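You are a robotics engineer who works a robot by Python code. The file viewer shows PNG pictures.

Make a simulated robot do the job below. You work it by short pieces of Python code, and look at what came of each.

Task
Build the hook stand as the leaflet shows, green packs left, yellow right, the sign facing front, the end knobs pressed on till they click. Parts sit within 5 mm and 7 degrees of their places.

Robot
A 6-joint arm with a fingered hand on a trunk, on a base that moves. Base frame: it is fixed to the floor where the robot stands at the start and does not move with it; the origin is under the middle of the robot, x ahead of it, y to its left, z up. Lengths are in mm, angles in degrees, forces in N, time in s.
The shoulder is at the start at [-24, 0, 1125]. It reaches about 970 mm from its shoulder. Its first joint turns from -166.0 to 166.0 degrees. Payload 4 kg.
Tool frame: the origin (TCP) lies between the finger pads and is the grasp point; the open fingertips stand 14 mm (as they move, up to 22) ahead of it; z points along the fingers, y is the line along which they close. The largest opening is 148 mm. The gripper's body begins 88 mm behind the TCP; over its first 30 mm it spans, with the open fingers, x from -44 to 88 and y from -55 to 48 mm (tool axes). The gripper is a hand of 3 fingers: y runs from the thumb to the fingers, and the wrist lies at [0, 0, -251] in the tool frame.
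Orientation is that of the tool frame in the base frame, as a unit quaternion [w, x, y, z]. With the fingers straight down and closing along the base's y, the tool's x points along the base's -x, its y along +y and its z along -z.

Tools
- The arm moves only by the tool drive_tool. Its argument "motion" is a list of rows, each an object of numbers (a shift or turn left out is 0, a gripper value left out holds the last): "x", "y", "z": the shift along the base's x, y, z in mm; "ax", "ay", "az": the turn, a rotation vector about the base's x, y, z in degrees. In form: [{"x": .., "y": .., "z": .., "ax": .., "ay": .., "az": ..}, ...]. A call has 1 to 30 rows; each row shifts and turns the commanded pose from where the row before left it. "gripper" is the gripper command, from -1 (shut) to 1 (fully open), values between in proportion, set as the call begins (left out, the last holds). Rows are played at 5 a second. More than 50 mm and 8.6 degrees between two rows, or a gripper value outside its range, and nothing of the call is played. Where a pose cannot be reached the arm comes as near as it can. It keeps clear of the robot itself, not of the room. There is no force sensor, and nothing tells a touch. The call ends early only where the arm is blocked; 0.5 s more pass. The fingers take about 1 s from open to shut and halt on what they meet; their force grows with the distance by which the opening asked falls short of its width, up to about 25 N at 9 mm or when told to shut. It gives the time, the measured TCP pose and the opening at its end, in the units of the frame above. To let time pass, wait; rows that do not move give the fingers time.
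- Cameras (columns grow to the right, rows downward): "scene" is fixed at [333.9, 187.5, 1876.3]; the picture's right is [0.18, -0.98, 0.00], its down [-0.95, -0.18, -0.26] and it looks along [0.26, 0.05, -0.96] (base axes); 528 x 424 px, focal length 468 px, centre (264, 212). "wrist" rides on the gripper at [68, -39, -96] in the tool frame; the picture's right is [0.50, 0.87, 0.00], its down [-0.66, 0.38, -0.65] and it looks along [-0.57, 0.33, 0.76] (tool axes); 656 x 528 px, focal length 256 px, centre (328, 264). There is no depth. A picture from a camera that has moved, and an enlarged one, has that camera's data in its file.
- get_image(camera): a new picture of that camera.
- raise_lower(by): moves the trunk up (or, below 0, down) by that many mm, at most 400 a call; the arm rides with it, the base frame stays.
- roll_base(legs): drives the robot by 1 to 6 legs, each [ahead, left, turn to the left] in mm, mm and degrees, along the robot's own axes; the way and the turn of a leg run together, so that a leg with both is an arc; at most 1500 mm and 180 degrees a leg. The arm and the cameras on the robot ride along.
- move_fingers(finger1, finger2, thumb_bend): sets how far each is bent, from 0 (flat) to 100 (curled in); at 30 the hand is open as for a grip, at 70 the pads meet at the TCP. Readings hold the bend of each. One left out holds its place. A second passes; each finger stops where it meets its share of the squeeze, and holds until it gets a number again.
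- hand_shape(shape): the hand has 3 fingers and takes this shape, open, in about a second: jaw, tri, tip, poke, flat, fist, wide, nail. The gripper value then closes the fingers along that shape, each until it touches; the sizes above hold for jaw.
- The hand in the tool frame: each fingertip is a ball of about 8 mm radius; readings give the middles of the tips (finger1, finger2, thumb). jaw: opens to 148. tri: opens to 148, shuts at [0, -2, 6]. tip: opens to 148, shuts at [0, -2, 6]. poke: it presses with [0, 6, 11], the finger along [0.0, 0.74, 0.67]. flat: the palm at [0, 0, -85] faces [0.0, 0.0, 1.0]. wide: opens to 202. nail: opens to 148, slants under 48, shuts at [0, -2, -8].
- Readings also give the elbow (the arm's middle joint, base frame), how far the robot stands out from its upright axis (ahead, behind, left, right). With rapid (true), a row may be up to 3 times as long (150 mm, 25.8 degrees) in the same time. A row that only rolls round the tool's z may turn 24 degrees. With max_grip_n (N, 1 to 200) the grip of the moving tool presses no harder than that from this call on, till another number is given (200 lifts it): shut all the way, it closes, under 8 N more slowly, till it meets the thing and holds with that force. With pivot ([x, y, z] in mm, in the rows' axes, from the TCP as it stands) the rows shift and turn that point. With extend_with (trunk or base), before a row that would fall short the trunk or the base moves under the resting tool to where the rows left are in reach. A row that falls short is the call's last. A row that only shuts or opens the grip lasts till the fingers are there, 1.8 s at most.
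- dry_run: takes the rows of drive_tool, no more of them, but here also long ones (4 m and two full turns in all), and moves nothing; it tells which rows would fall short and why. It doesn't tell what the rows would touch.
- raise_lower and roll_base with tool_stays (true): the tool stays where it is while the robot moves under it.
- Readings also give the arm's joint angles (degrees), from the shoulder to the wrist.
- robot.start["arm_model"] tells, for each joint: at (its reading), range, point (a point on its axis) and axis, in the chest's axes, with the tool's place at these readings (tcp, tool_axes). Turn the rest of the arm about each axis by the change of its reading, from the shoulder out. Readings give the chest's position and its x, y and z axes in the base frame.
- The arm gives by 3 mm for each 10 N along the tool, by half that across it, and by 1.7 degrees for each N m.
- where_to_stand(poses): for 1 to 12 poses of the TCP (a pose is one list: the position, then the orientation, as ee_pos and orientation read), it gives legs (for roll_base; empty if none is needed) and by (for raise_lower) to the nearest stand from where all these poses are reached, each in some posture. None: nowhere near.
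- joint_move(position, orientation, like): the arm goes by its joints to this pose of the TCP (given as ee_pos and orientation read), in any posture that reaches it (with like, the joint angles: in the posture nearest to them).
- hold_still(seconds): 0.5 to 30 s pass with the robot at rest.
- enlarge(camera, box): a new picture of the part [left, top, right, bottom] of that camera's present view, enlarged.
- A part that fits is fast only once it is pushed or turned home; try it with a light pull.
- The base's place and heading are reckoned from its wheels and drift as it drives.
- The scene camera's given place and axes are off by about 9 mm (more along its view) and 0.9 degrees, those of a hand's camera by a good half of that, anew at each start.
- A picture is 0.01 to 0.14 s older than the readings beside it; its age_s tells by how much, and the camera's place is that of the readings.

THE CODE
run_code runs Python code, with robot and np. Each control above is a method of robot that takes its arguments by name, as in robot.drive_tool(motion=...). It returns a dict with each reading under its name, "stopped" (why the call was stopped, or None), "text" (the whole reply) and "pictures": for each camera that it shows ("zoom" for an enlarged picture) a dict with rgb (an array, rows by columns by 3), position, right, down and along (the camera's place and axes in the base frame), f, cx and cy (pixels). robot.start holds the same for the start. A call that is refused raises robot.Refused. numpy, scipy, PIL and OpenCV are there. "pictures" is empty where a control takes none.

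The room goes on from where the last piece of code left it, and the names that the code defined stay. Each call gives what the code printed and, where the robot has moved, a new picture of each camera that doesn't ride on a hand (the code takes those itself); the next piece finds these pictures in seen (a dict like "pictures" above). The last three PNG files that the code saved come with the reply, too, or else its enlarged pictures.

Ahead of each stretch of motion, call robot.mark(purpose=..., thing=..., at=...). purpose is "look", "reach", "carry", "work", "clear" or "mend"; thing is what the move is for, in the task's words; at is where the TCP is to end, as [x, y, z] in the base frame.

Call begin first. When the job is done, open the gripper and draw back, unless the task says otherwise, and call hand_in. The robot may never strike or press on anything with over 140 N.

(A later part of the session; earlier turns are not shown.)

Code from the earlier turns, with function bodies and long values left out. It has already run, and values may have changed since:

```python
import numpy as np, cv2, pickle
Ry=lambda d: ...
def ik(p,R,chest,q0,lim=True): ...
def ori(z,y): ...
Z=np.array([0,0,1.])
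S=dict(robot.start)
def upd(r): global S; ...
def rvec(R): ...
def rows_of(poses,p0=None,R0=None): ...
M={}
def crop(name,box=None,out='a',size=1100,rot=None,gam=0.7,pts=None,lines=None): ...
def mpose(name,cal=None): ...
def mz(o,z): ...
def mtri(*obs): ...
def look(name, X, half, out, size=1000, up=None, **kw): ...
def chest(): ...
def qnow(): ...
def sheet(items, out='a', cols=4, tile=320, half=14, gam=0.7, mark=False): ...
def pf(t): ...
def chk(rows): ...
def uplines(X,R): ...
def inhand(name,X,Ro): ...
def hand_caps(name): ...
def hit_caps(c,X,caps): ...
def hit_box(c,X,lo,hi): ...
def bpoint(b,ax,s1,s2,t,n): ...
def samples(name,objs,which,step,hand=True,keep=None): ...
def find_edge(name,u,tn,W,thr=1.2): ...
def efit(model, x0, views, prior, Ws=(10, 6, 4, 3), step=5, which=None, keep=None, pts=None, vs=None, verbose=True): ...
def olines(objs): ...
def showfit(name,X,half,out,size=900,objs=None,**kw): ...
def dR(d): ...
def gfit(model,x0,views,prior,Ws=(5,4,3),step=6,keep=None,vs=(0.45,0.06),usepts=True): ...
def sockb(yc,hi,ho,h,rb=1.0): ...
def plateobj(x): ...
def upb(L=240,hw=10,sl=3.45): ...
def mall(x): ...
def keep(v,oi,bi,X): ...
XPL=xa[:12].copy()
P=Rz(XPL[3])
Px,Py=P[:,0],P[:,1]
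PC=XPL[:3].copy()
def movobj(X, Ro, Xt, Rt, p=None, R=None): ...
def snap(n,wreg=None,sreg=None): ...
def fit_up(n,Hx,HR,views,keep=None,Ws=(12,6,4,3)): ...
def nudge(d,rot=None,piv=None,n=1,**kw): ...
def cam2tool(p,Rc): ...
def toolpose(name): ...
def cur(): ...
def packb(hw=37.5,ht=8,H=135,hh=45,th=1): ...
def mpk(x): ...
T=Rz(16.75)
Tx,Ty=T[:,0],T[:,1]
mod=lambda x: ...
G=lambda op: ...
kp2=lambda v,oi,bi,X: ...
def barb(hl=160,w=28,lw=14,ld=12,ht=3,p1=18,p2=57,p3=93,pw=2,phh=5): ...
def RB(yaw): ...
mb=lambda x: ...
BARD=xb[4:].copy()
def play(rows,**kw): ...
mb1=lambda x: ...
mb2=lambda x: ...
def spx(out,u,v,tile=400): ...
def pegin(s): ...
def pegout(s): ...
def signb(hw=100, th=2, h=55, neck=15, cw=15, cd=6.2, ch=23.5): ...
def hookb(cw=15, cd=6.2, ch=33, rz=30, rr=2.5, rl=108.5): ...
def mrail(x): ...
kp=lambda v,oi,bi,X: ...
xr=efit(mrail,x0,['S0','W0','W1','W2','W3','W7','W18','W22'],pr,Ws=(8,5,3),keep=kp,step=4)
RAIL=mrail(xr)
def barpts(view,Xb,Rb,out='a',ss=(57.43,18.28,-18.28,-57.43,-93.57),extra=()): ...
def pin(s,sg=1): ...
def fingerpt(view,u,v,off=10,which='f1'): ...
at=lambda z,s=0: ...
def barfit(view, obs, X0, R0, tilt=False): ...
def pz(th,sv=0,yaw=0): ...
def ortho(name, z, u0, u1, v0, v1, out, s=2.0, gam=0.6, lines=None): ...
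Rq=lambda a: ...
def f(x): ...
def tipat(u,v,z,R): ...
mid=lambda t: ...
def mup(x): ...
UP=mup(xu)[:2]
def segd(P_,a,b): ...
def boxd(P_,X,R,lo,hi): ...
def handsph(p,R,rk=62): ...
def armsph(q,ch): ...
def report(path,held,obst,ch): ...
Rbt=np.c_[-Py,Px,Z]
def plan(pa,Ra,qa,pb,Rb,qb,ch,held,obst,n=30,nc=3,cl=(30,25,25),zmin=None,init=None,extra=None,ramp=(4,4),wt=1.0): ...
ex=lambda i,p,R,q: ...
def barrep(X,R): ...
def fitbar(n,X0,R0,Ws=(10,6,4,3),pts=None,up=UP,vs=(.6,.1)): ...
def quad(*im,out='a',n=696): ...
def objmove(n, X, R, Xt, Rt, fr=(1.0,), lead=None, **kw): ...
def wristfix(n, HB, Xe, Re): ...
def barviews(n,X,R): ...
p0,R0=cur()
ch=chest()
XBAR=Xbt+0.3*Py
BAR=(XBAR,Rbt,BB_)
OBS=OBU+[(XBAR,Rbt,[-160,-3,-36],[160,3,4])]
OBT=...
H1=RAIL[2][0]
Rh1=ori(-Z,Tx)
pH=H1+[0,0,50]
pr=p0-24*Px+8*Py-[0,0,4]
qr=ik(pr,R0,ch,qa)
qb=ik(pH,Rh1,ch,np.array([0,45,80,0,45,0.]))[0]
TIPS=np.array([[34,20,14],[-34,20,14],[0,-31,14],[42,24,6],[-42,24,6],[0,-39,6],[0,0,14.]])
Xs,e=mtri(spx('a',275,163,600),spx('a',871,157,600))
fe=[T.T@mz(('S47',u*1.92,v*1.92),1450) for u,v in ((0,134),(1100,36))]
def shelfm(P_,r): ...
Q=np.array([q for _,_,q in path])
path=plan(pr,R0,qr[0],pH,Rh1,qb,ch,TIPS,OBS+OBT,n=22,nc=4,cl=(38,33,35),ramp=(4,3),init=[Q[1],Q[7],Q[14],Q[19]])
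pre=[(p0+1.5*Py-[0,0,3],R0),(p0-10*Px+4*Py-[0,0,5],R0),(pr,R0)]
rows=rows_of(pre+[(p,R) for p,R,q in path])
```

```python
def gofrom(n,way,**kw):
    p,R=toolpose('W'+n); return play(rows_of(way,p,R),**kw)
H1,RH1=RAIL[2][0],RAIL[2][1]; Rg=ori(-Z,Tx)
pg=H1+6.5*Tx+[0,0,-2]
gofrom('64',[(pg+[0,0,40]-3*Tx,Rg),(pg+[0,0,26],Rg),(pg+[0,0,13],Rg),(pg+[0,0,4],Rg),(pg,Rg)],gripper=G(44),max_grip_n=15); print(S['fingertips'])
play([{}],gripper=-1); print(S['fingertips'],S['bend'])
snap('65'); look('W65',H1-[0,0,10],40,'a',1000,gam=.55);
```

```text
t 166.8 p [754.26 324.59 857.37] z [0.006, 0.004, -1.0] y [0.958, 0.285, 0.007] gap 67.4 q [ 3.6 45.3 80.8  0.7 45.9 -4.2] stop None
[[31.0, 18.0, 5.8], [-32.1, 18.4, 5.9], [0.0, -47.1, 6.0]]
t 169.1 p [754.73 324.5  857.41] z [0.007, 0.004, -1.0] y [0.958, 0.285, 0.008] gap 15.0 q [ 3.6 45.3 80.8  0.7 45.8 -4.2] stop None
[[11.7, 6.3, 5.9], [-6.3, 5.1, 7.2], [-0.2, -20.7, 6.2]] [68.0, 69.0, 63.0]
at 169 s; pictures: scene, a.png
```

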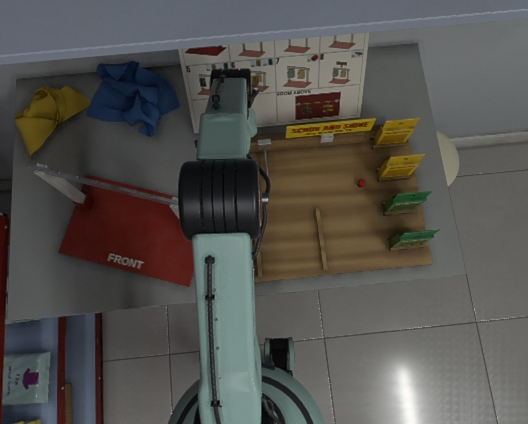

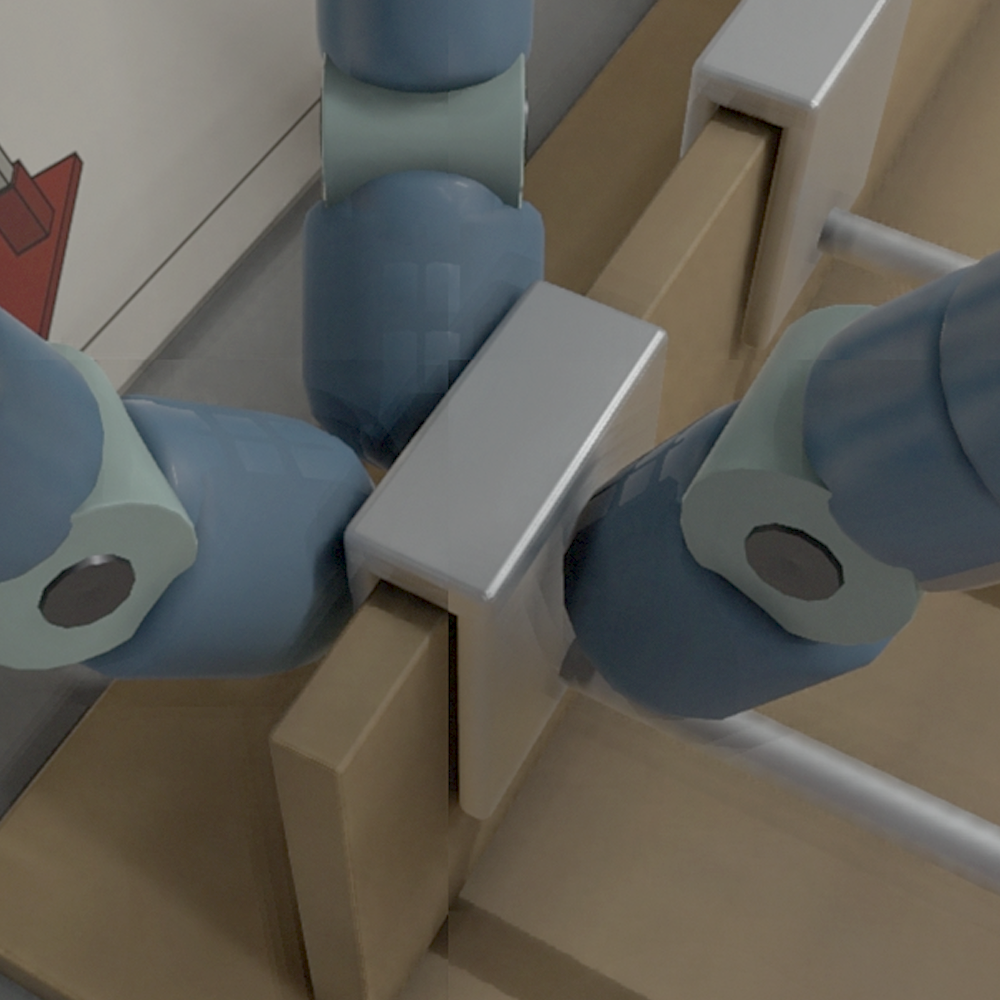

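```python
XL=XBAR+75.5*Py+[0,0,3.5]; XR=XBAR-75.5*Py+[0,0,3.5]
robot.mark(purpose='carry',thing='hook (left)',at=list(XL))
play([dict(z=4),dict(z=12),dict(z=18),dict(z=16)]); print(S['fingertips'])
snap('66'); p,R=toolpose('W66'); Xe=p+R@[0,-7.3,-2.3]
crop('W66',None,'a',1100,gam=.55); look('W66',Xe-[0,0,12],40,'b',1000,gam=.55,lines=olines([(Xe,T,hookb(*xr[26:32]))]));
```

```text
t 170.4 p [753.19 325.37 909.02] z [0.008, 0.003, -1.0] y [0.959, 0.284, 0.009] gap 14.2 q [ 3.6 40.5 80.9  0.7 50.6 -4.2] stop None
[[7.2, 5.6, 4.5], [-3.6, 5.5, 5.3], [0.7, -17.9, 5.3]]
at 170 s; pictures: scene, a.png, b.png
```

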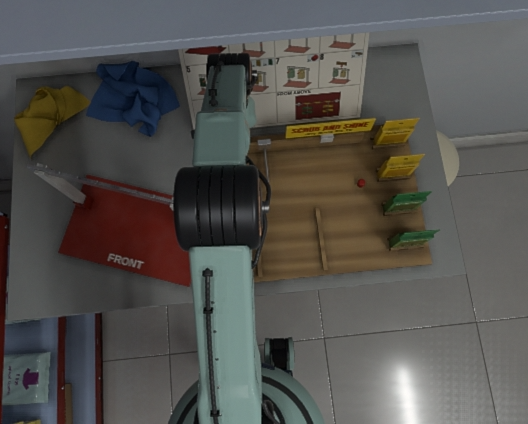

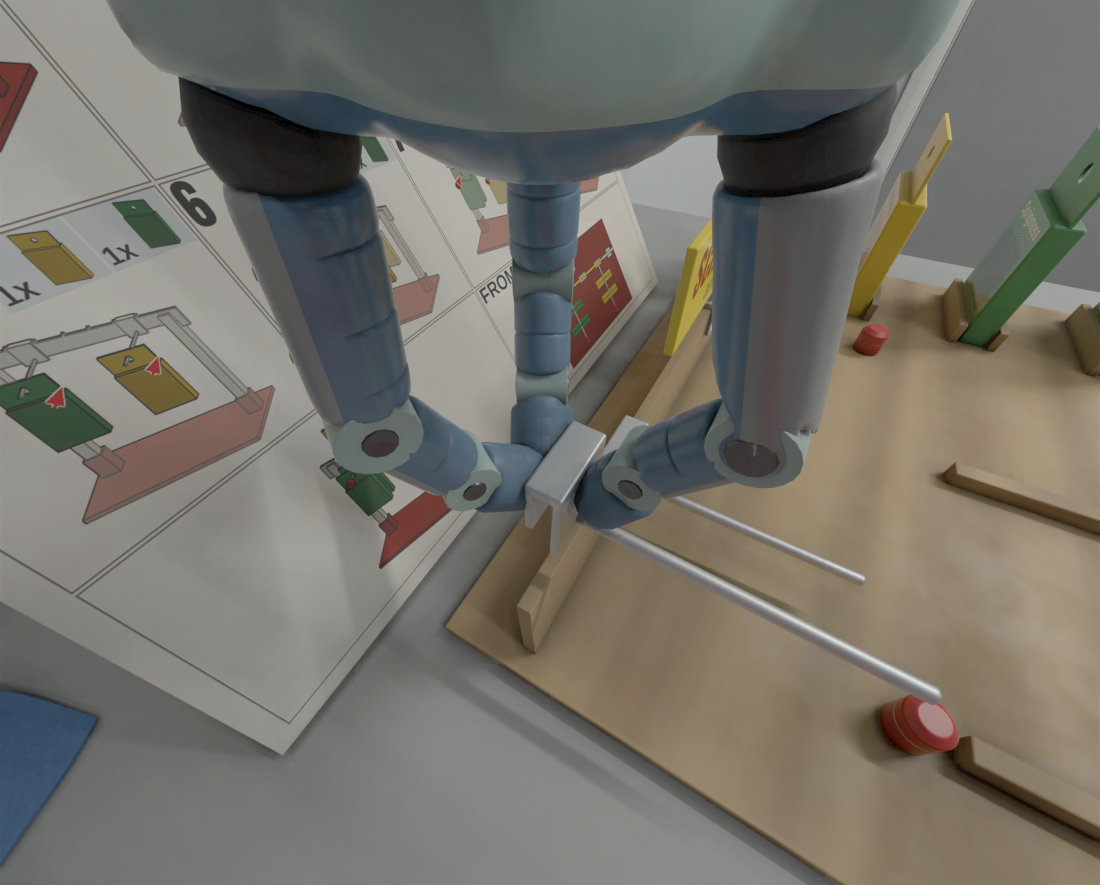

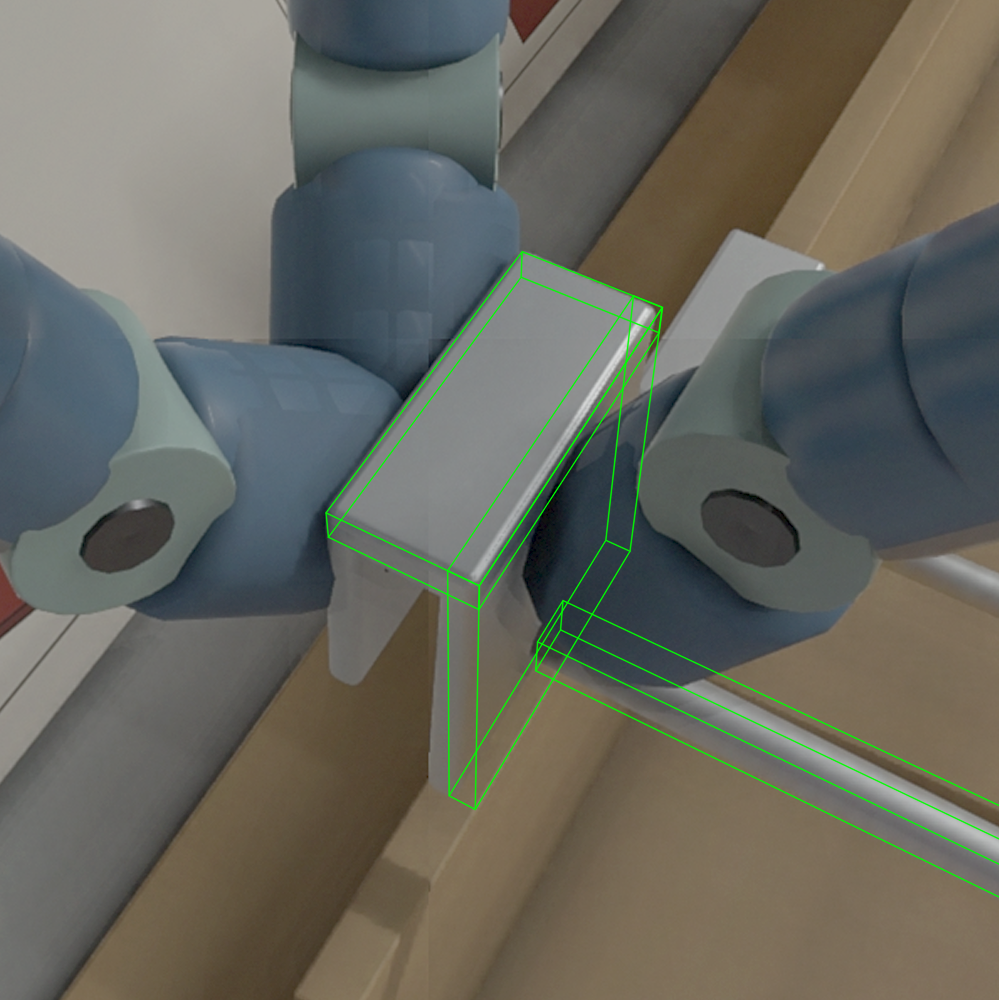

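```python
def fingersph(name):
    w='W'+name[1:]; p,R=toolpose(w); L=[]
    for t,e in zip(M[w]['S']['fingertips'],([.866,.5,0],[-.866,.5,0],[0,-1.,0])):
        t=np.array(t); e=np.array(e); r=t@e; J=[e*42+[0,0,-92],e*(37+.62*r)+[0,0,-43],t+e*13+[0,0,-18],t+e*1.5]
        for a,b in zip(J[:-1],J[1:]): L+=[a+(b-a)*s for s in np.linspace(0,1,7)]
    L+=[[0,0,z] for z in (-120,-140,-170,-200,-230)]
    rr=np.r_[np.full(len(L)-5,11.3),np.full(5,50.)]
    return p+np.array(L,float)@R.T,rr
_fs={}
def nohand(v,oi,bi,X):
    if v not in _fs: _fs[v]=(mpose(v)[0],)+fingersph(v)
    c,Cs,rr=_fs[v]; d=X-c; L=np.linalg.norm(d); d=d/L; t=np.clip((Cs-c)@d,0,L-4)
    return bool((np.linalg.norm(Cs-c-t[:,None]*d,axis=1)>rr).all())
def hookc(cw=14.9,cd=6.22,ch=33.6,rz=28.2,rr=2.45,rl=108.5,bh=23.5,wt=2.5,tt=3.0):
    return [([-cd,-cw,-ch],[-cd+wt,cw,0],.7),([-cd,-cw,-tt],[cd,cw,0],.7),([-cd-rl,-rr,-rz-rr],[-cd+1,rr,-rz+rr],rr-.01,[0]),([cd-wt,-cw,-bh],[cd,cw,0],.7)]
sheet([('tip','W66',Xe+T@[-114.7,0,-33],14),('clip','W66',Xe+T@[0,15,-20],16)],'a',cols=2,tile=600,gam=.55)
```

```text
at 170 s; pictures: a.png
```

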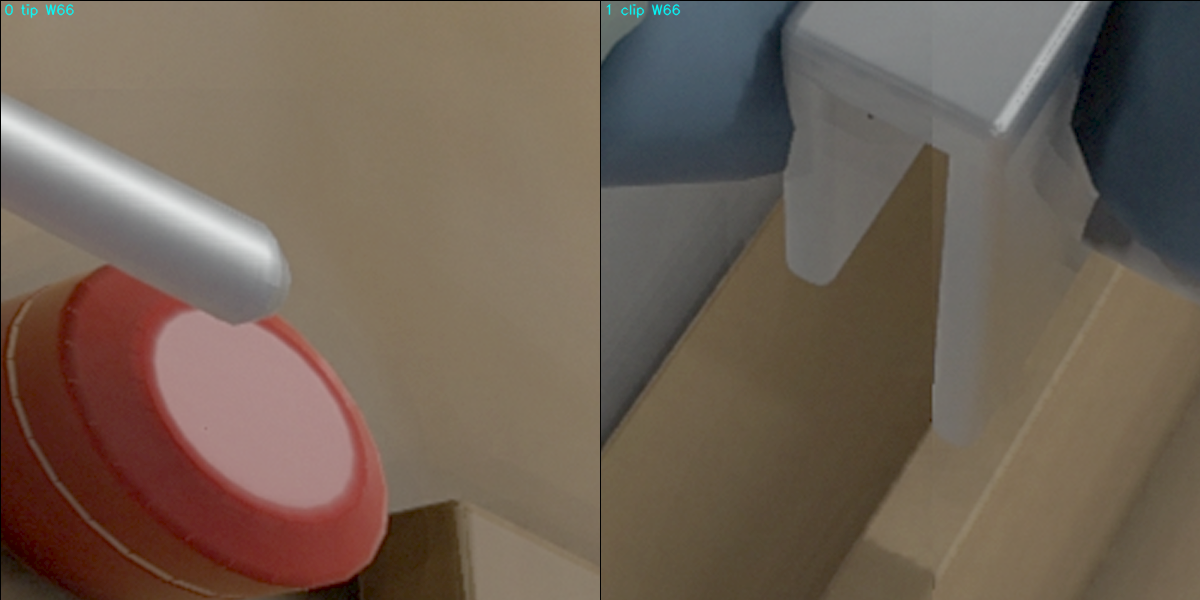

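```python
tipo=spx('a',266,274,600)
mod=lambda x:[(Xe+x[:3],dR(x[3:6])@T@Ry(-2.2),hookc(bh=x[6],wt=x[7],rr=x[8]))]
x=efit(mod,[0,0,0,0,0,0,23,2.5,2.45],['W66'],[3,3,3,3,3,3,4,.3,.2],Ws=(14,9,6,4,3),step=1.5,pts=[(0,[-114.4,0,-28.2],tipo)])
Xk,Rk,_=mod(x)[0]; HK=hookc(bh=x[6],wt=x[7],rr=x[8]); HH=inhand('W66',Xk,Rk); print(HH[0],rvec(HH[1]@np.array([[0,1,0],[1,0,0],[0,0,-1]]).T))
showfit('W66',Xk-[0,0,15],28,'a',1000,gam=.55);
ch=chest(); p0,R0=cur(); qa=ik(p0,R0,ch,qnow())[0]
heldH=HH[0]+np.array([[-x_,0,-28] for x_ in np.linspace(6,115,12)]+[[a,b,-c] for a,c in ((-6,34),(6,23)) for b in (-15,15)])@HH[1].T
Rt=P.copy(); Xt=XL+[0,0,46]-2*Px
pb,Rb=movobj(Xk,Rk,Xt,Rt,*toolpose('W66')); qb=ik(pb,Rb,ch,np.array([-30,20,90,0,70,30.]))[0]; print(qb,P.T@(pb-PC))
path=plan(p0,R0,qa,pb,Rb,qb,ch,heldH,OBS+OBT,n=18,nc=3,cl=(30,30,30),ramp=(3,3),init=[[0,25,85,0,60,0],[-10,15,80,0,80,10],[-25,15,80,0,80,25]])
report(path,heldH,OBS+OBT,ch); rows=rows_of([(p,R) for p,R,q in path]); chk(rows)
```

```text
x [-0.65  1.14  1.51 -0.88 -1.32  0.28 23.47  2.94  2.45] 
sd [0.18 0.16 0.22 0.21 0.2  0.1  0.24 0.05 0.03]
   W66 78 med 0.16 
[ 1.28 -7.59 -3.81] [-2.71 -1.23 -0.55]
[-30.77  23.9   79.29  -1.06  71.05  51.07] [  5.42  75.07 289.83]
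cost 342 rows 14
0 [ 209. -186.  920.] q [ 3. 38. 84. -1. 51. -2.] held 27 hand 57 arm 125 self 212 shelf 42 zmin 889 vmax 169
1 [ 183. -184.  953.] q [ 1. 32. 89. -3. 51.  1.] held 59 hand 75 arm 158 self 212 shelf 28 zmin 921 vmax 183
2 [ 158. -182.  986.] q [-1. 26. 94. -6. 53.  5.] held 88 hand 69 arm 174 self 212 shelf 32 zmin 954 vmax 196
3 [ 134. -179. 1020.] q [-3. 20. 98. -9. 54.  8.] held 73 hand 64 arm 184 self 212 shelf 33 zmin 987 vmax 210
4 [ 107. -176. 1052.] q [ -6.  14. 102. -11.  55.  11.] held 56 hand 50 arm 199 self 212 shelf 25 zmin 1017 vmax 225
5 [  79. -171. 1082.] q [ -9.   9. 105. -13.  57.  16.] held 42 hand 38 arm 218 self 212 shelf 19 zmin 1044 vmax 241
6 [  48. -160. 1107.] q [-13.   3. 108. -15.  59.  21.] held 29 hand 48 arm 239 self 212 shelf 13 zmin 1067 vmax 264
7 [  19. -134. 1120.] q [-18.   1. 109. -15.  61.  27.] held 30 hand 63 arm 252 self 212 shelf 10 zmin 1078 vmax 298
8 [  -0.  -97. 1118.] q [-23.   3. 107. -13.  63.  34.] held 30 hand 59 arm 252 self 212 shelf 10 zmin 1078 vmax 338
9 [ -12.  -58. 1111.] q [-26.   6. 103. -11.  64.  39.] held 30 hand 52 arm 247 self 212 shelf 10 zmin 1075 vmax 377
10 [ -19.  -18. 1103.] q [-29.  11.  98.  -8.  65.  43.] held 30 hand 45 arm 240 self 212 shelf 11 zmin 1071 vmax 416
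11 [ -18.   23. 1096.] q [-31.  16.  92.  -5.  67.  47.] held 26 hand 38 arm 233 self 212 shelf 8 zmin 1065 vmax 452
12 [  -5.   62. 1095.] q [-31.  22.  83.  -2.  70.  50.] held 17 hand 41 arm 231 self 212 shelf 1 zmin 1065 vmax 480
13 [   5.   75. 1098.] q [-31.  24.  79.  -1.  71.  51.] held 13 hand 47 arm 234 self 212 shelf -1 zmin 1068 vmax 487
14 rows; max 41.6 4.9
every row is in reach
fingertips at the last pose, as now bent (base frame): [[559.0, 605.0, 1093.0], [558.0, 594.0, 1092.0], [535.0, 600.0, 1093.0]]
at 170 s; pictures: scene, a.png
```

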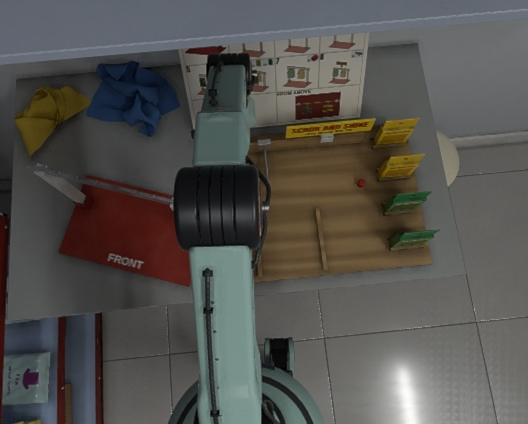

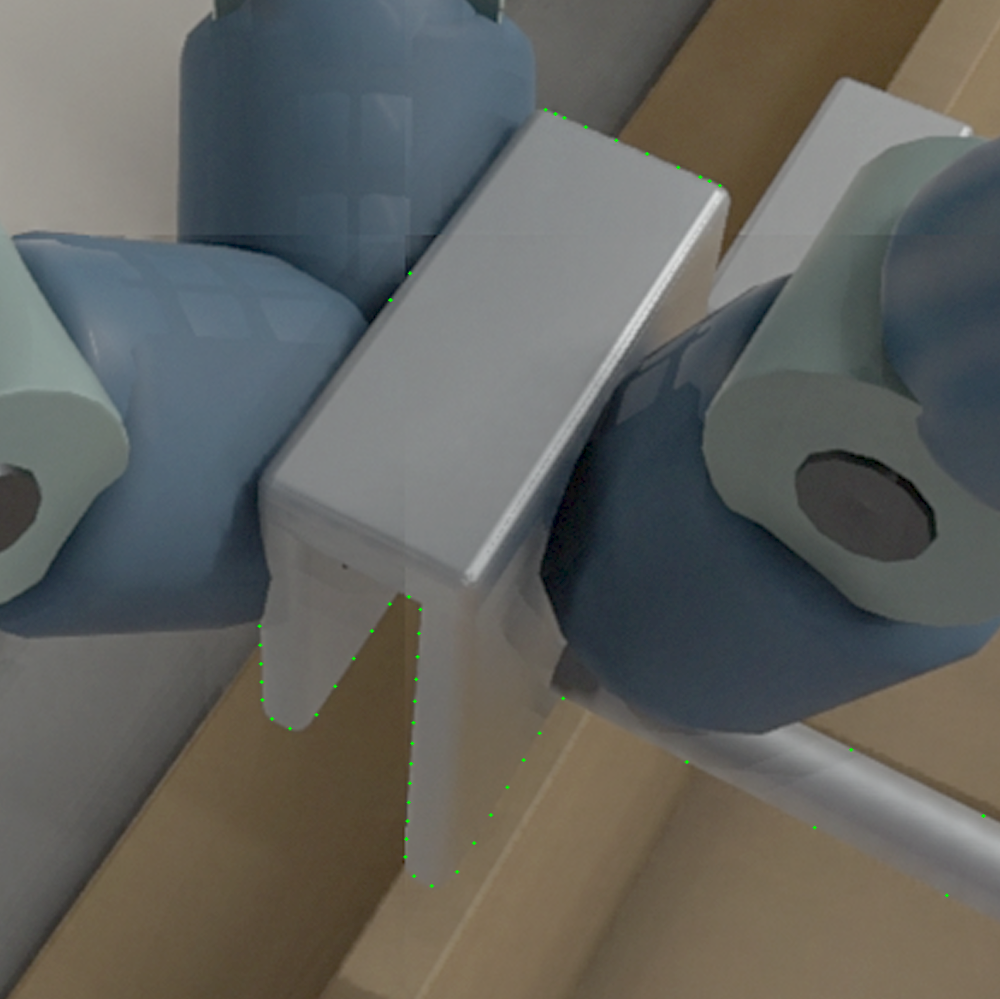

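```python
play(rows); print(S['fingertips'],S['chest position'])
snap('67',sreg=[0,0,270,300]); crop('W67',None,'a',1100,gam=.55)
STAND=[BAR]+UP+[plateobj(XPL)]
efit(lambda x:STAND,[0.],['W67'],[1],Ws=(16,10,5,3),vs=(1.5,.25),step=2.5)
p,R=toolpose('W67'); Xe,Re=p+R@HH[0],R@HH[1]
showfit('W67',Xe-[0,0,35],50,'b',1100,gam=.55,objs=[(Xe,Re,HK)]+STAND);
```

```text
t 174.2 p [ 554.66  598.06 1097.27] z [-0.044, 0.029, -0.999] y [0.997, -0.063, -0.046] gap 14.2 q [-30.6  24.   79.1  -0.8  71.1  50.7] stop None
[[6.1, 5.5, 3.8], [-3.6, 5.5, 5.3], [0.7, -17.9, 5.3]] [141.4, 184.9, 1129.7]
x [0.] 
sd [1.]
   W67 189 med 0.56 [-0.16  1.53 -0.18 -0.19  0.22 -0.06]
at 174 s; pictures: scene, a.png, b.png
```

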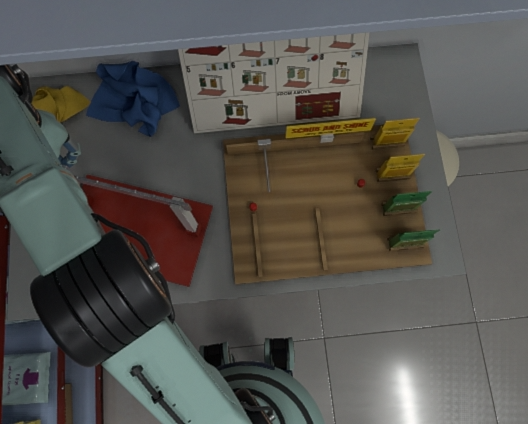

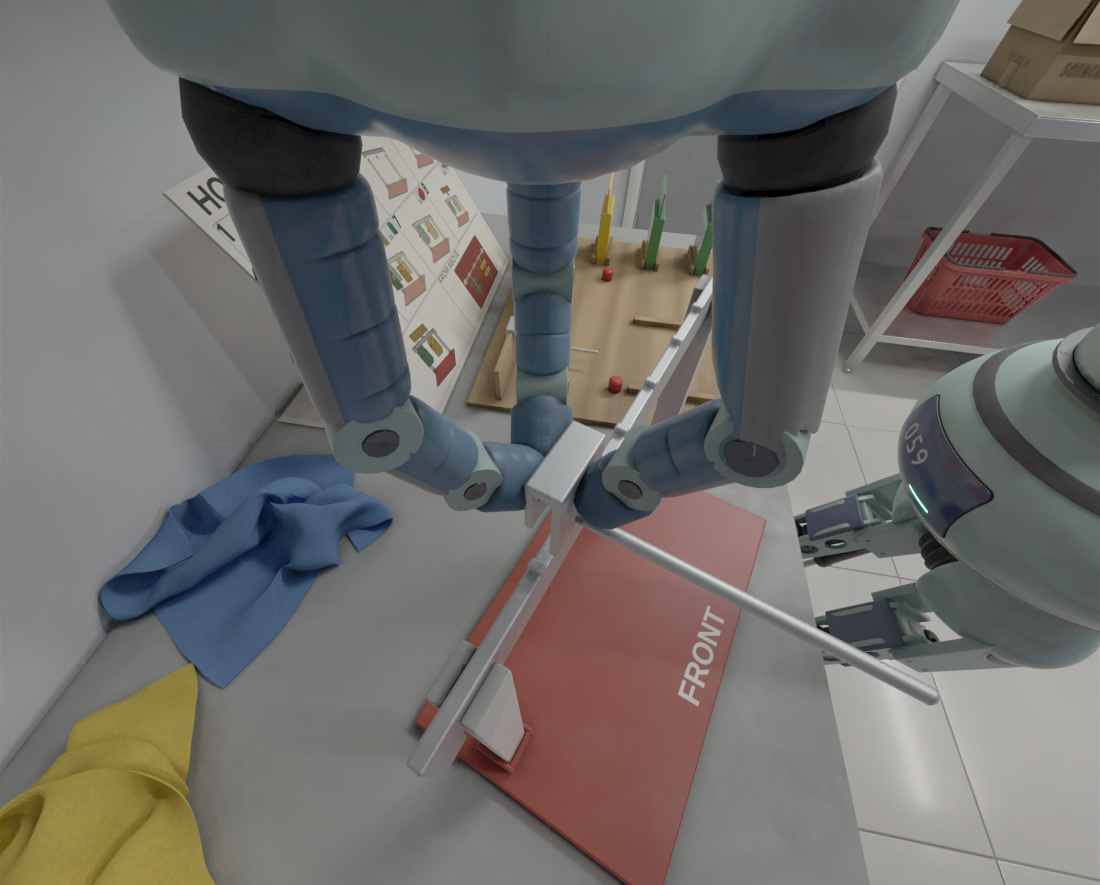

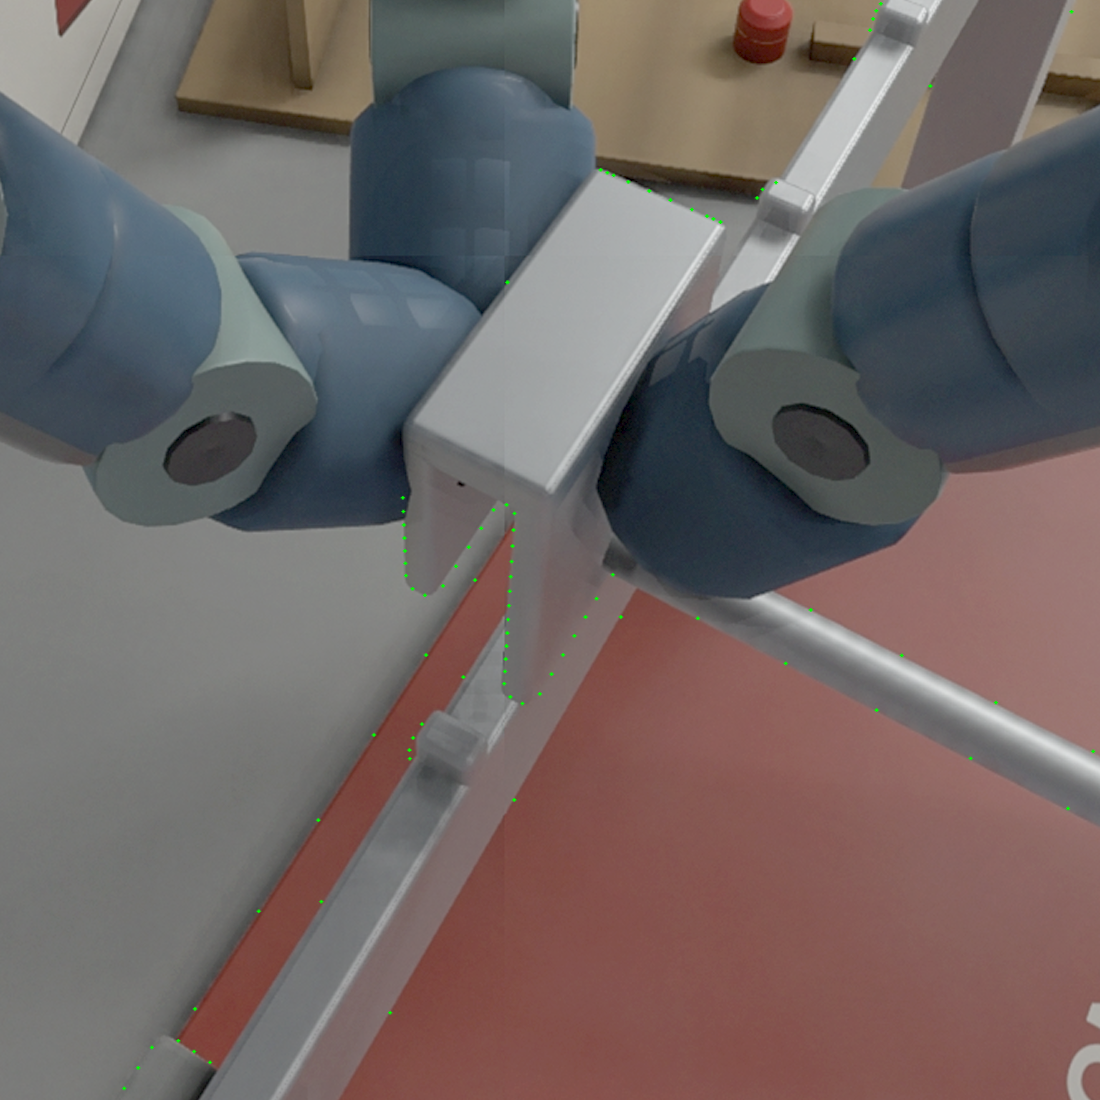

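```python
def barm(x):
    d=list(BARD); d[4]=x[6]; return (XBAR+P@x[:3],dR(P@x[3:6])@Rbt,barb(*d))
mod=lambda x:[barm(x)]+UP+[plateobj(XPL),(Xe,Re,HK)]
xb_=efit(mod,[0,0,0,0,0,0,3.0],['W67','S67','S64'],[.7,1.5,1,.3,2,.2,.3],Ws=(10,6,4,3),step=2,which=[0,1,2,3],vs=(.8,.15))
BAR2=barm(xb_); STAND=[BAR2]+UP+[plateobj(XPL)]
p,R=toolpose('W67'); Xe,Re=p+R@HH[0],R@HH[1]
print('hook rel bar',P.T@(Xe-BAR2[0]),P.T@rvec(Re@P.T))
quad(showfit('W67',XBAR+105*Py,25,'a',700,gam=.55),showfit('W67',XBAR+145*Py,25,'a',700,gam=.55),showfit('W67',XBAR+0*Py,35,'a',700,gam=.55),showfit('S67',XBAR-120*Py,45,'a',700,gam=.55))
```

```text
x [-0.27  0.06  1.28 -0.25  0.09 -0.01  3.01] 
sd [0.07 0.06 0.24 0.08 0.17 0.02 0.04]
   W67 217 med 0.44 [-0.31  1.53 -0.09 -0.19  0.19 -0.06]
   S67 214 med 0.26 [ 0.04  0.73  0.4  -0.04  0.   -0.  ]
   S64 222 med 0.35 [ 0.07  0.32  0.38 -0.03 -0.    0.03]
hook rel bar [-0.45 76.55 47.92] [0.07 0.11 0.08]
at 174 s; pictures: a.png
```

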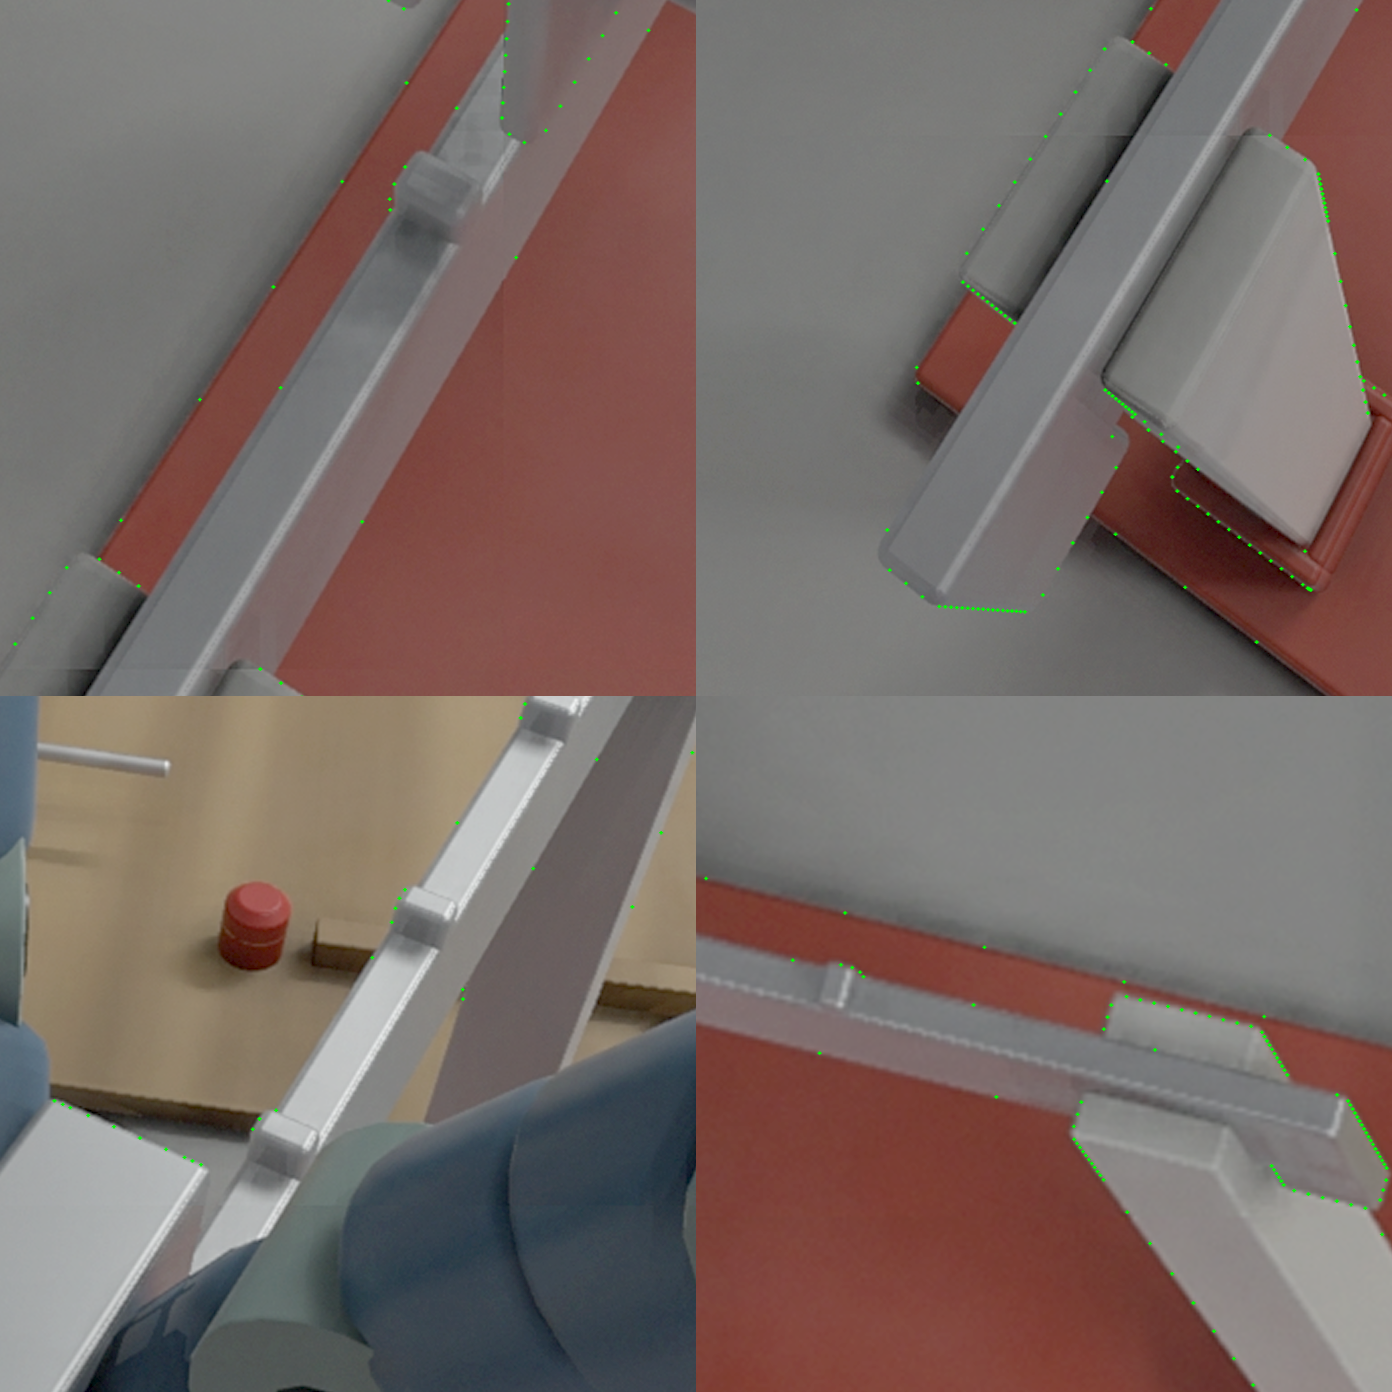

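```python
XBAR,RBAR=BAR2[0],BAR2[1]
def seat(s): return XBAR+RBAR@[-s,0,0]
def hookfit(n,Xe,Re,free=False):
    wristfix(n,HH,Xe,Re)
    efit(lambda x:STAND+[(Xe,Re,HK)],[0.],['W'+n],[1],Ws=(12,7,4,3),vs=(1.5,.25),step=2,which=[0,1,2,3])
    p,R=toolpose('W'+n); X,Ro=p+R@HH[0],R@HH[1]
    x=efit(lambda x:[(X+x[:3],dR(x[3:])@Ro,HK)]+STAND,np.zeros(6),['W'+n],[.7,.7,.7,1,1,1],Ws=(10,6,4,3),step=1.5,which=[0])
    X,Ro=X+x[:3],dR(x[3:])@Ro; print('hook rel bar',P.T@(X-XBAR),P.T@rvec(Ro@P.T),'in hand',inhand('W'+n,X,Ro)[0]-HH[0])
    return X,Ro
Xt=seat(75.5)+[0,0,27.5]-1.2*Px
objmove('67',Xe,Re,Xt,P,fr=(.4,.8,1),lead=(1,1,1))
snap('68'); X8,R8=hookfit('68',Xt,P); showfit('W68',X8-[0,0,25],32,'a',1100,gam=.55);
```

```text
t 175.3 p [ 554.73  597.38 1076.38] z [-0.046, 0.028, -0.999] y [0.997, -0.062, -0.048] gap 14.2 q [-30.4  24.8  81.4  -0.8  67.9  50.5] stop None
start offset [-1.38  1.28 -0.07 -0.21 -0.02 -0.19]
x [0.] 
sd [1.]
   W68 211 med 0.46 [-0.34  1.33  0.2  -0.13  0.06 -0.14]
x [ 0.04 -0.14 -0.34 -0.01 -0.35 -0.02] 
sd [0.09 0.17 0.2  0.24 0.19 0.11]
   W68 75 med 0.21 
hook rel bar [-0.19 75.62 26.98] [ 0.08 -0.26  0.04] in hand [-0.15  0.06  0.33]
at 175 s; pictures: scene, a.png
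```

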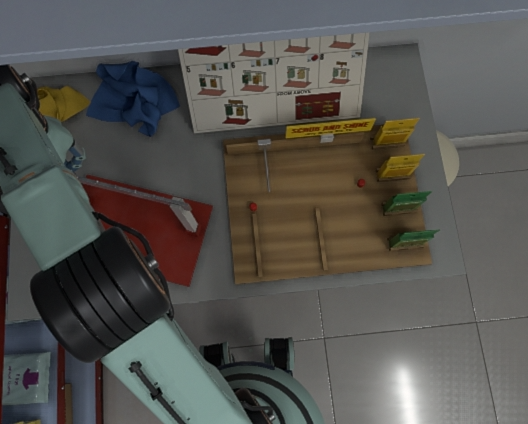

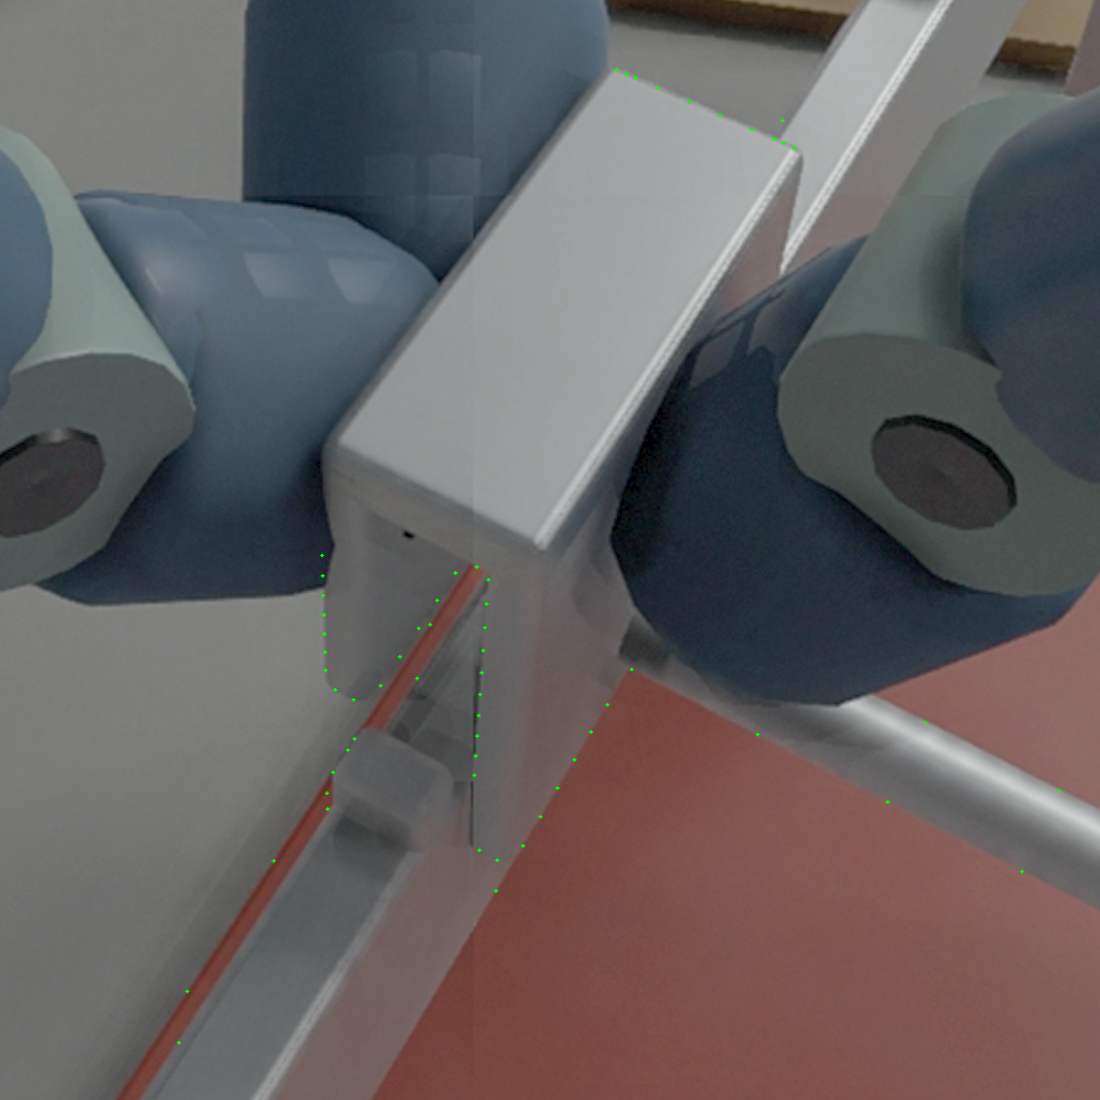

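```python
Xt=seat(75.5)+[0,0,18]+0.5*Px
objmove('68',X8,R8,Xt,P,fr=(.25,.55,1),lead=(1,1,1))
snap('69'); X9,R9=hookfit('69',Xt-.4*Px,P); showfit('W69',X9-[0,0,25],32,'a',900,gam=.55);
```

```text
t 176.1 p [ 553.65  596.95 1066.04] z [-0.046, 0.028, -0.999] y [0.997, -0.062, -0.048] gap 14.2 q [-30.2  25.2  82.3  -0.8  66.7  50.4] stop None
start offset [ 1.01  1.71  0.73 -0.24 -0.02 -0.21]
x [0.] 
sd [1.]
   W69 201 med 0.46 [ 0.9   1.09  1.42 -0.2   0.06 -0.14]
x [ 0.07 -0.26 -0.52 -0.06 -0.39  0.09] 
sd [0.1  0.2  0.24 0.24 0.19 0.11]
   W69 59 med 0.17 
hook rel bar [ 0.06 74.71 17.77] [-0.01 -0.31  0.16] in hand [-0.27  0.11  0.51]
at 176 s; pictures: scene, a.png
```

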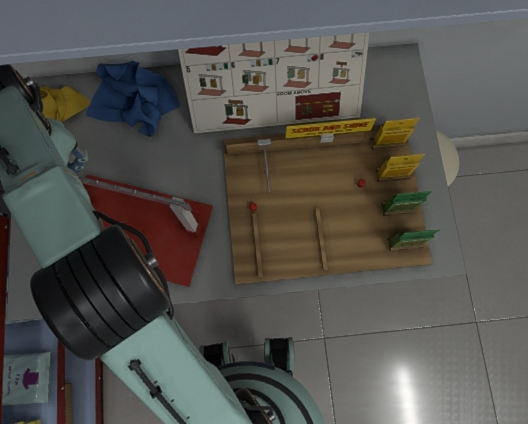

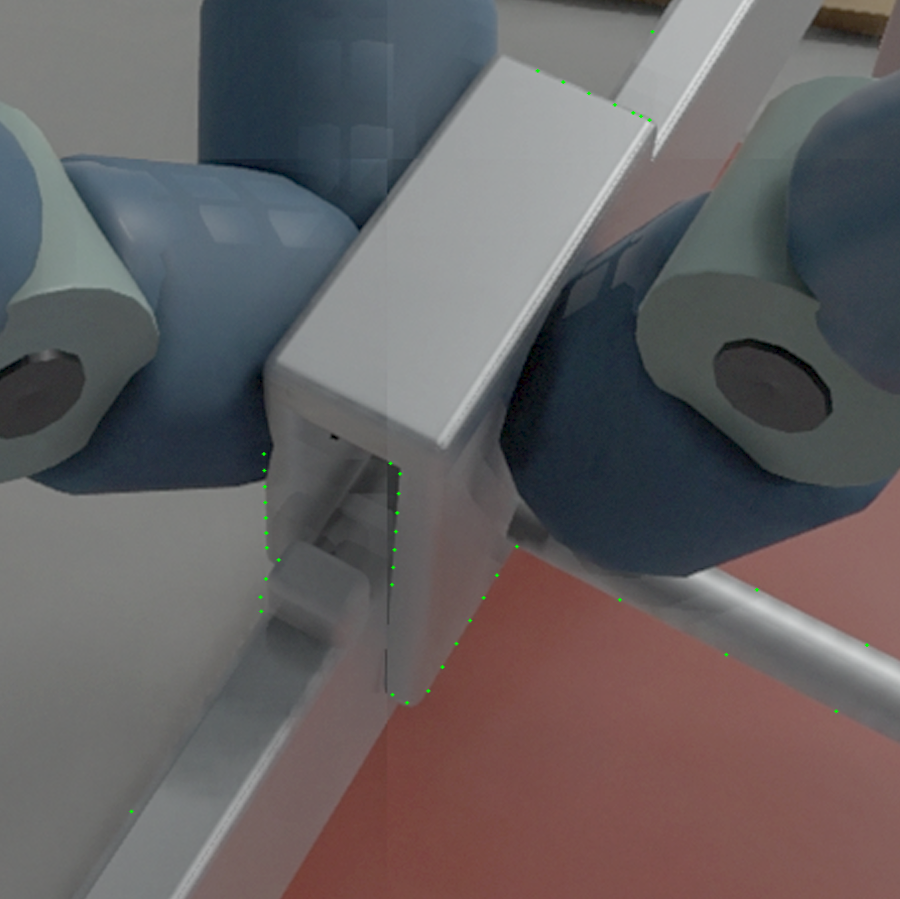

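```python
robot.mark(purpose='work',thing='hook (left)',at=list(cur()[0]-[0,0,15]))
Xt=seat(75.4)+[0,0,1.0]+0.1*Px
objmove('69',X9,R9,Xt,P,fr=(.35,.62,.85,1),lead=(1,1,1,1)); print(S['fingertips'])
snap('70'); X9,R9=hookfit('70',Xt+[0,0,2],P); showfit('W70',X9-[0,0,15],32,'a',900,gam=.55);
```

```text
t 177.2 p [ 555.12  597.51 1053.42] z [-0.053, 0.028, -0.998] y [0.996, -0.073, -0.055] gap 14.2 q [-30.1  26.3  82.8  -0.5  65.4  50.6] stop None
[[6.1, 5.5, 3.8], [-4.5, 3.6, 4.7], [0.7, -17.9, 5.3]]
start offset [-1.89  0.61 -1.77 -0.17 -0.43  0.4 ]
x [0.] 
sd [1.]
   W70 204 med 0.44 [-0.71  1.59  0.06 -0.21  0.01 -0.01]
x [ 0.08  0.03  0.23 -0.96 -0.08  0.17] 
sd [0.14 0.23 0.26 0.26 0.28 0.16]
   W70 51 med 0.19 
hook rel bar [ 0.13 76.18  4.6 ] [-1.02  0.3  -0.24] in hand [ 0.04  0.07 -0.23]
at 177 s; pictures: scene, a.png
```

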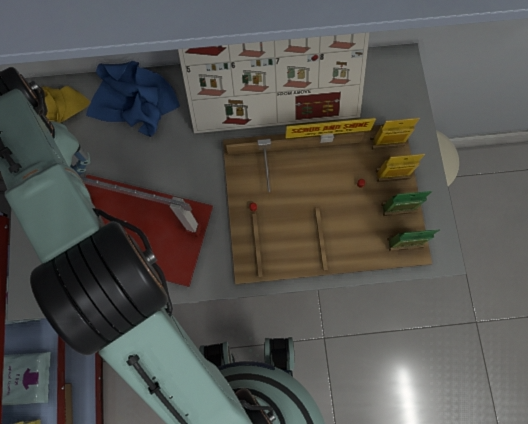

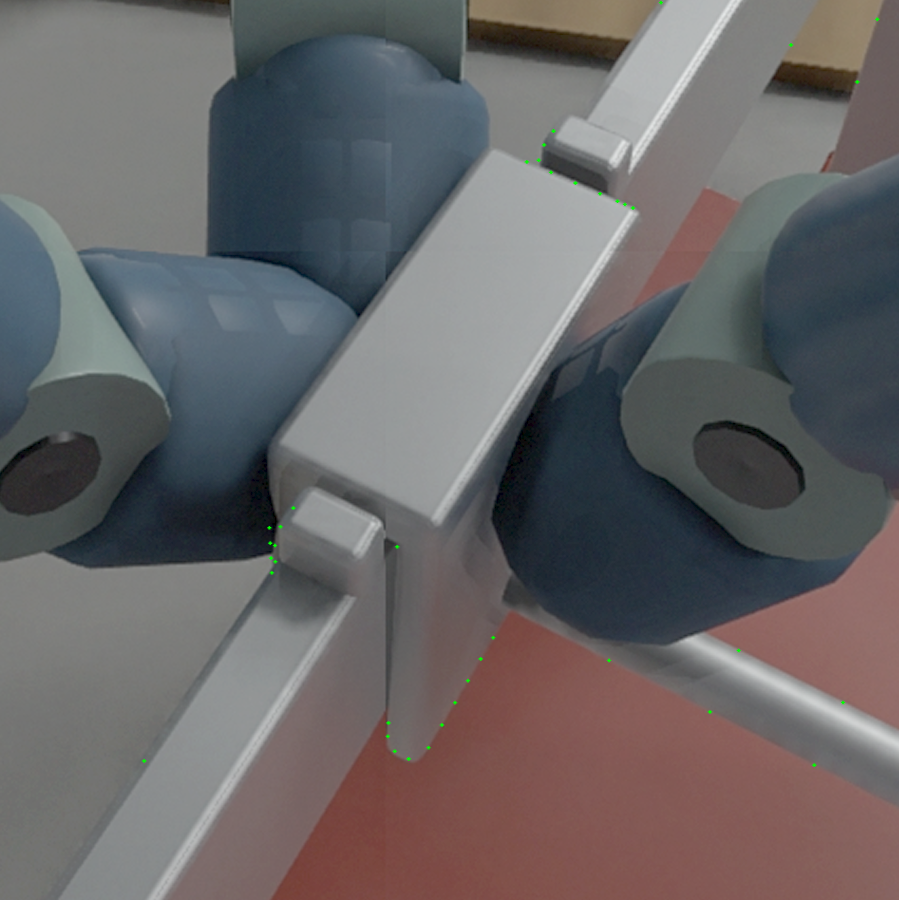

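```python
HOOKL=(X9,R9,HK)
def hookbox(X,R): return [(X,R,[-116,-3,-31],[-6,3,-25]),(X,R,[-6.3,-15,-34],[6.3,15,0])]
TIPS=np.array([[26,15,17],[-26,15,17],[0,-30,17],[35,20,6],[-35,20,6],[0,-40,6.]])
p0,R0=toolpose('W70'); ch=chest()
p1=p0+[0,0,30]; qa=ik(p1,R0,ch,qnow())[0]
H2=RAIL[3][0]; Rg=ori(-Z,Tx); pg=H2+6.5*Tx+[0,0,-2]; pb=pg+[0,0,36]; qb=ik(pb,Rg,ch,np.array([8,42,80,0,48,-8.]))[0]
OB=OBS+OBT+hookbox(X9,R9)
path=plan(p1,R0,qa,pb,Rg,qb,ch,TIPS,OB,n=16,nc=3,cl=(28,25,30),ramp=(2,2),init=[[-26,12,90,0,70,42],[-12,5,105,0,60,20],[4,28,88,0,52,-2]])
report(path,TIPS,OB,ch)
way=[(p0+[0,0,3],R0),(p0+[0,0,3],R0),(p0+[0,0,12],R0),(p1,R0)]+[(p,R) for p,R,q in path]+[(pg+[0,0,20],Rg),(pg+[0,0,6],Rg),(pg,Rg)]
rows=rows_of(way,p0,R0); chk(rows)
```

```text
cost 342 rows 13
0 [   5.   69. 1088.] q [-31.  22.  83.  -3.  67.  51.] held 20 hand 40 arm 222 self 202 shelf 6 zmin 1070 vmax 482
1 [   7.   44. 1100.] q [-31.  16.  92.  -7.  59.  49.] held 30 hand 51 arm 234 self 202 shelf 9 zmin 1080 vmax 458
2 [  26.    7. 1105.] q [-28.  11.  98. -10.  54.  43.] held 27 hand 45 arm 237 self 202 shelf 12 zmin 1083 vmax 416
3 [  52.  -27. 1100.] q [-22.  11. 100.  -9.  53.  36.] held 32 hand 33 arm 232 self 202 shelf 11 zmin 1078 vmax 376
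4 [  80.  -57. 1088.] q [-17.  12.  99.  -7.  52.  29.] held 43 hand 29 arm 222 self 202 shelf 10 zmin 1066 vmax 339
5 [ 106.  -84. 1068.] q [-13.  15.  97.  -5.  52.  23.] held 66 hand 39 arm 210 self 202 shelf 15 zmin 1047 vmax 304
6 [ 130. -108. 1042.] q [-8. 19. 96. -4. 52. 17.] held 82 hand 48 arm 196 self 202 shelf 20 zmin 1021 vmax 273
7 [ 151. -131. 1012.] q [-5. 23. 94. -3. 51. 12.] held 103 hand 63 arm 184 self 202 shelf 26 zmin 993 vmax 244
8 [ 171. -154.  982.] q [-2. 28. 91. -2. 50.  7.] held 103 hand 85 arm 176 self 202 shelf 27 zmin 963 vmax 215
9 [ 190. -178.  952.] q [ 2. 32. 89. -1. 50.  2.] held 72 hand 76 arm 156 self 202 shelf 28 zmin 934 vmax 185
10 [ 210. -203.  923.] q [ 5. 37. 85.  0. 50. -3.] held 44 hand 40 arm 132 self 202 shelf 40 zmin 906 vmax 153
11 [ 233. -230.  900.] q [ 8. 42. 80.  1. 51. -8.] held 21 hand 14 arm 111 self 202 shelf 57 zmin 883 vmax 117
12 [ 244. -242.  894.] q [  9.  44.  78.   2.  51. -11.] held 15 hand 13 arm 104 self 202 shelf 62 zmin 877 vmax 102
20 rows; max 42.9 7.9
every row is in reach
fingertips at the last pose, as now bent (base frame): [[775.0, 274.0, 850.0], [777.0, 265.0, 849.0], [755.0, 262.0, 849.0]]
at 177 s; pictures: scene
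```

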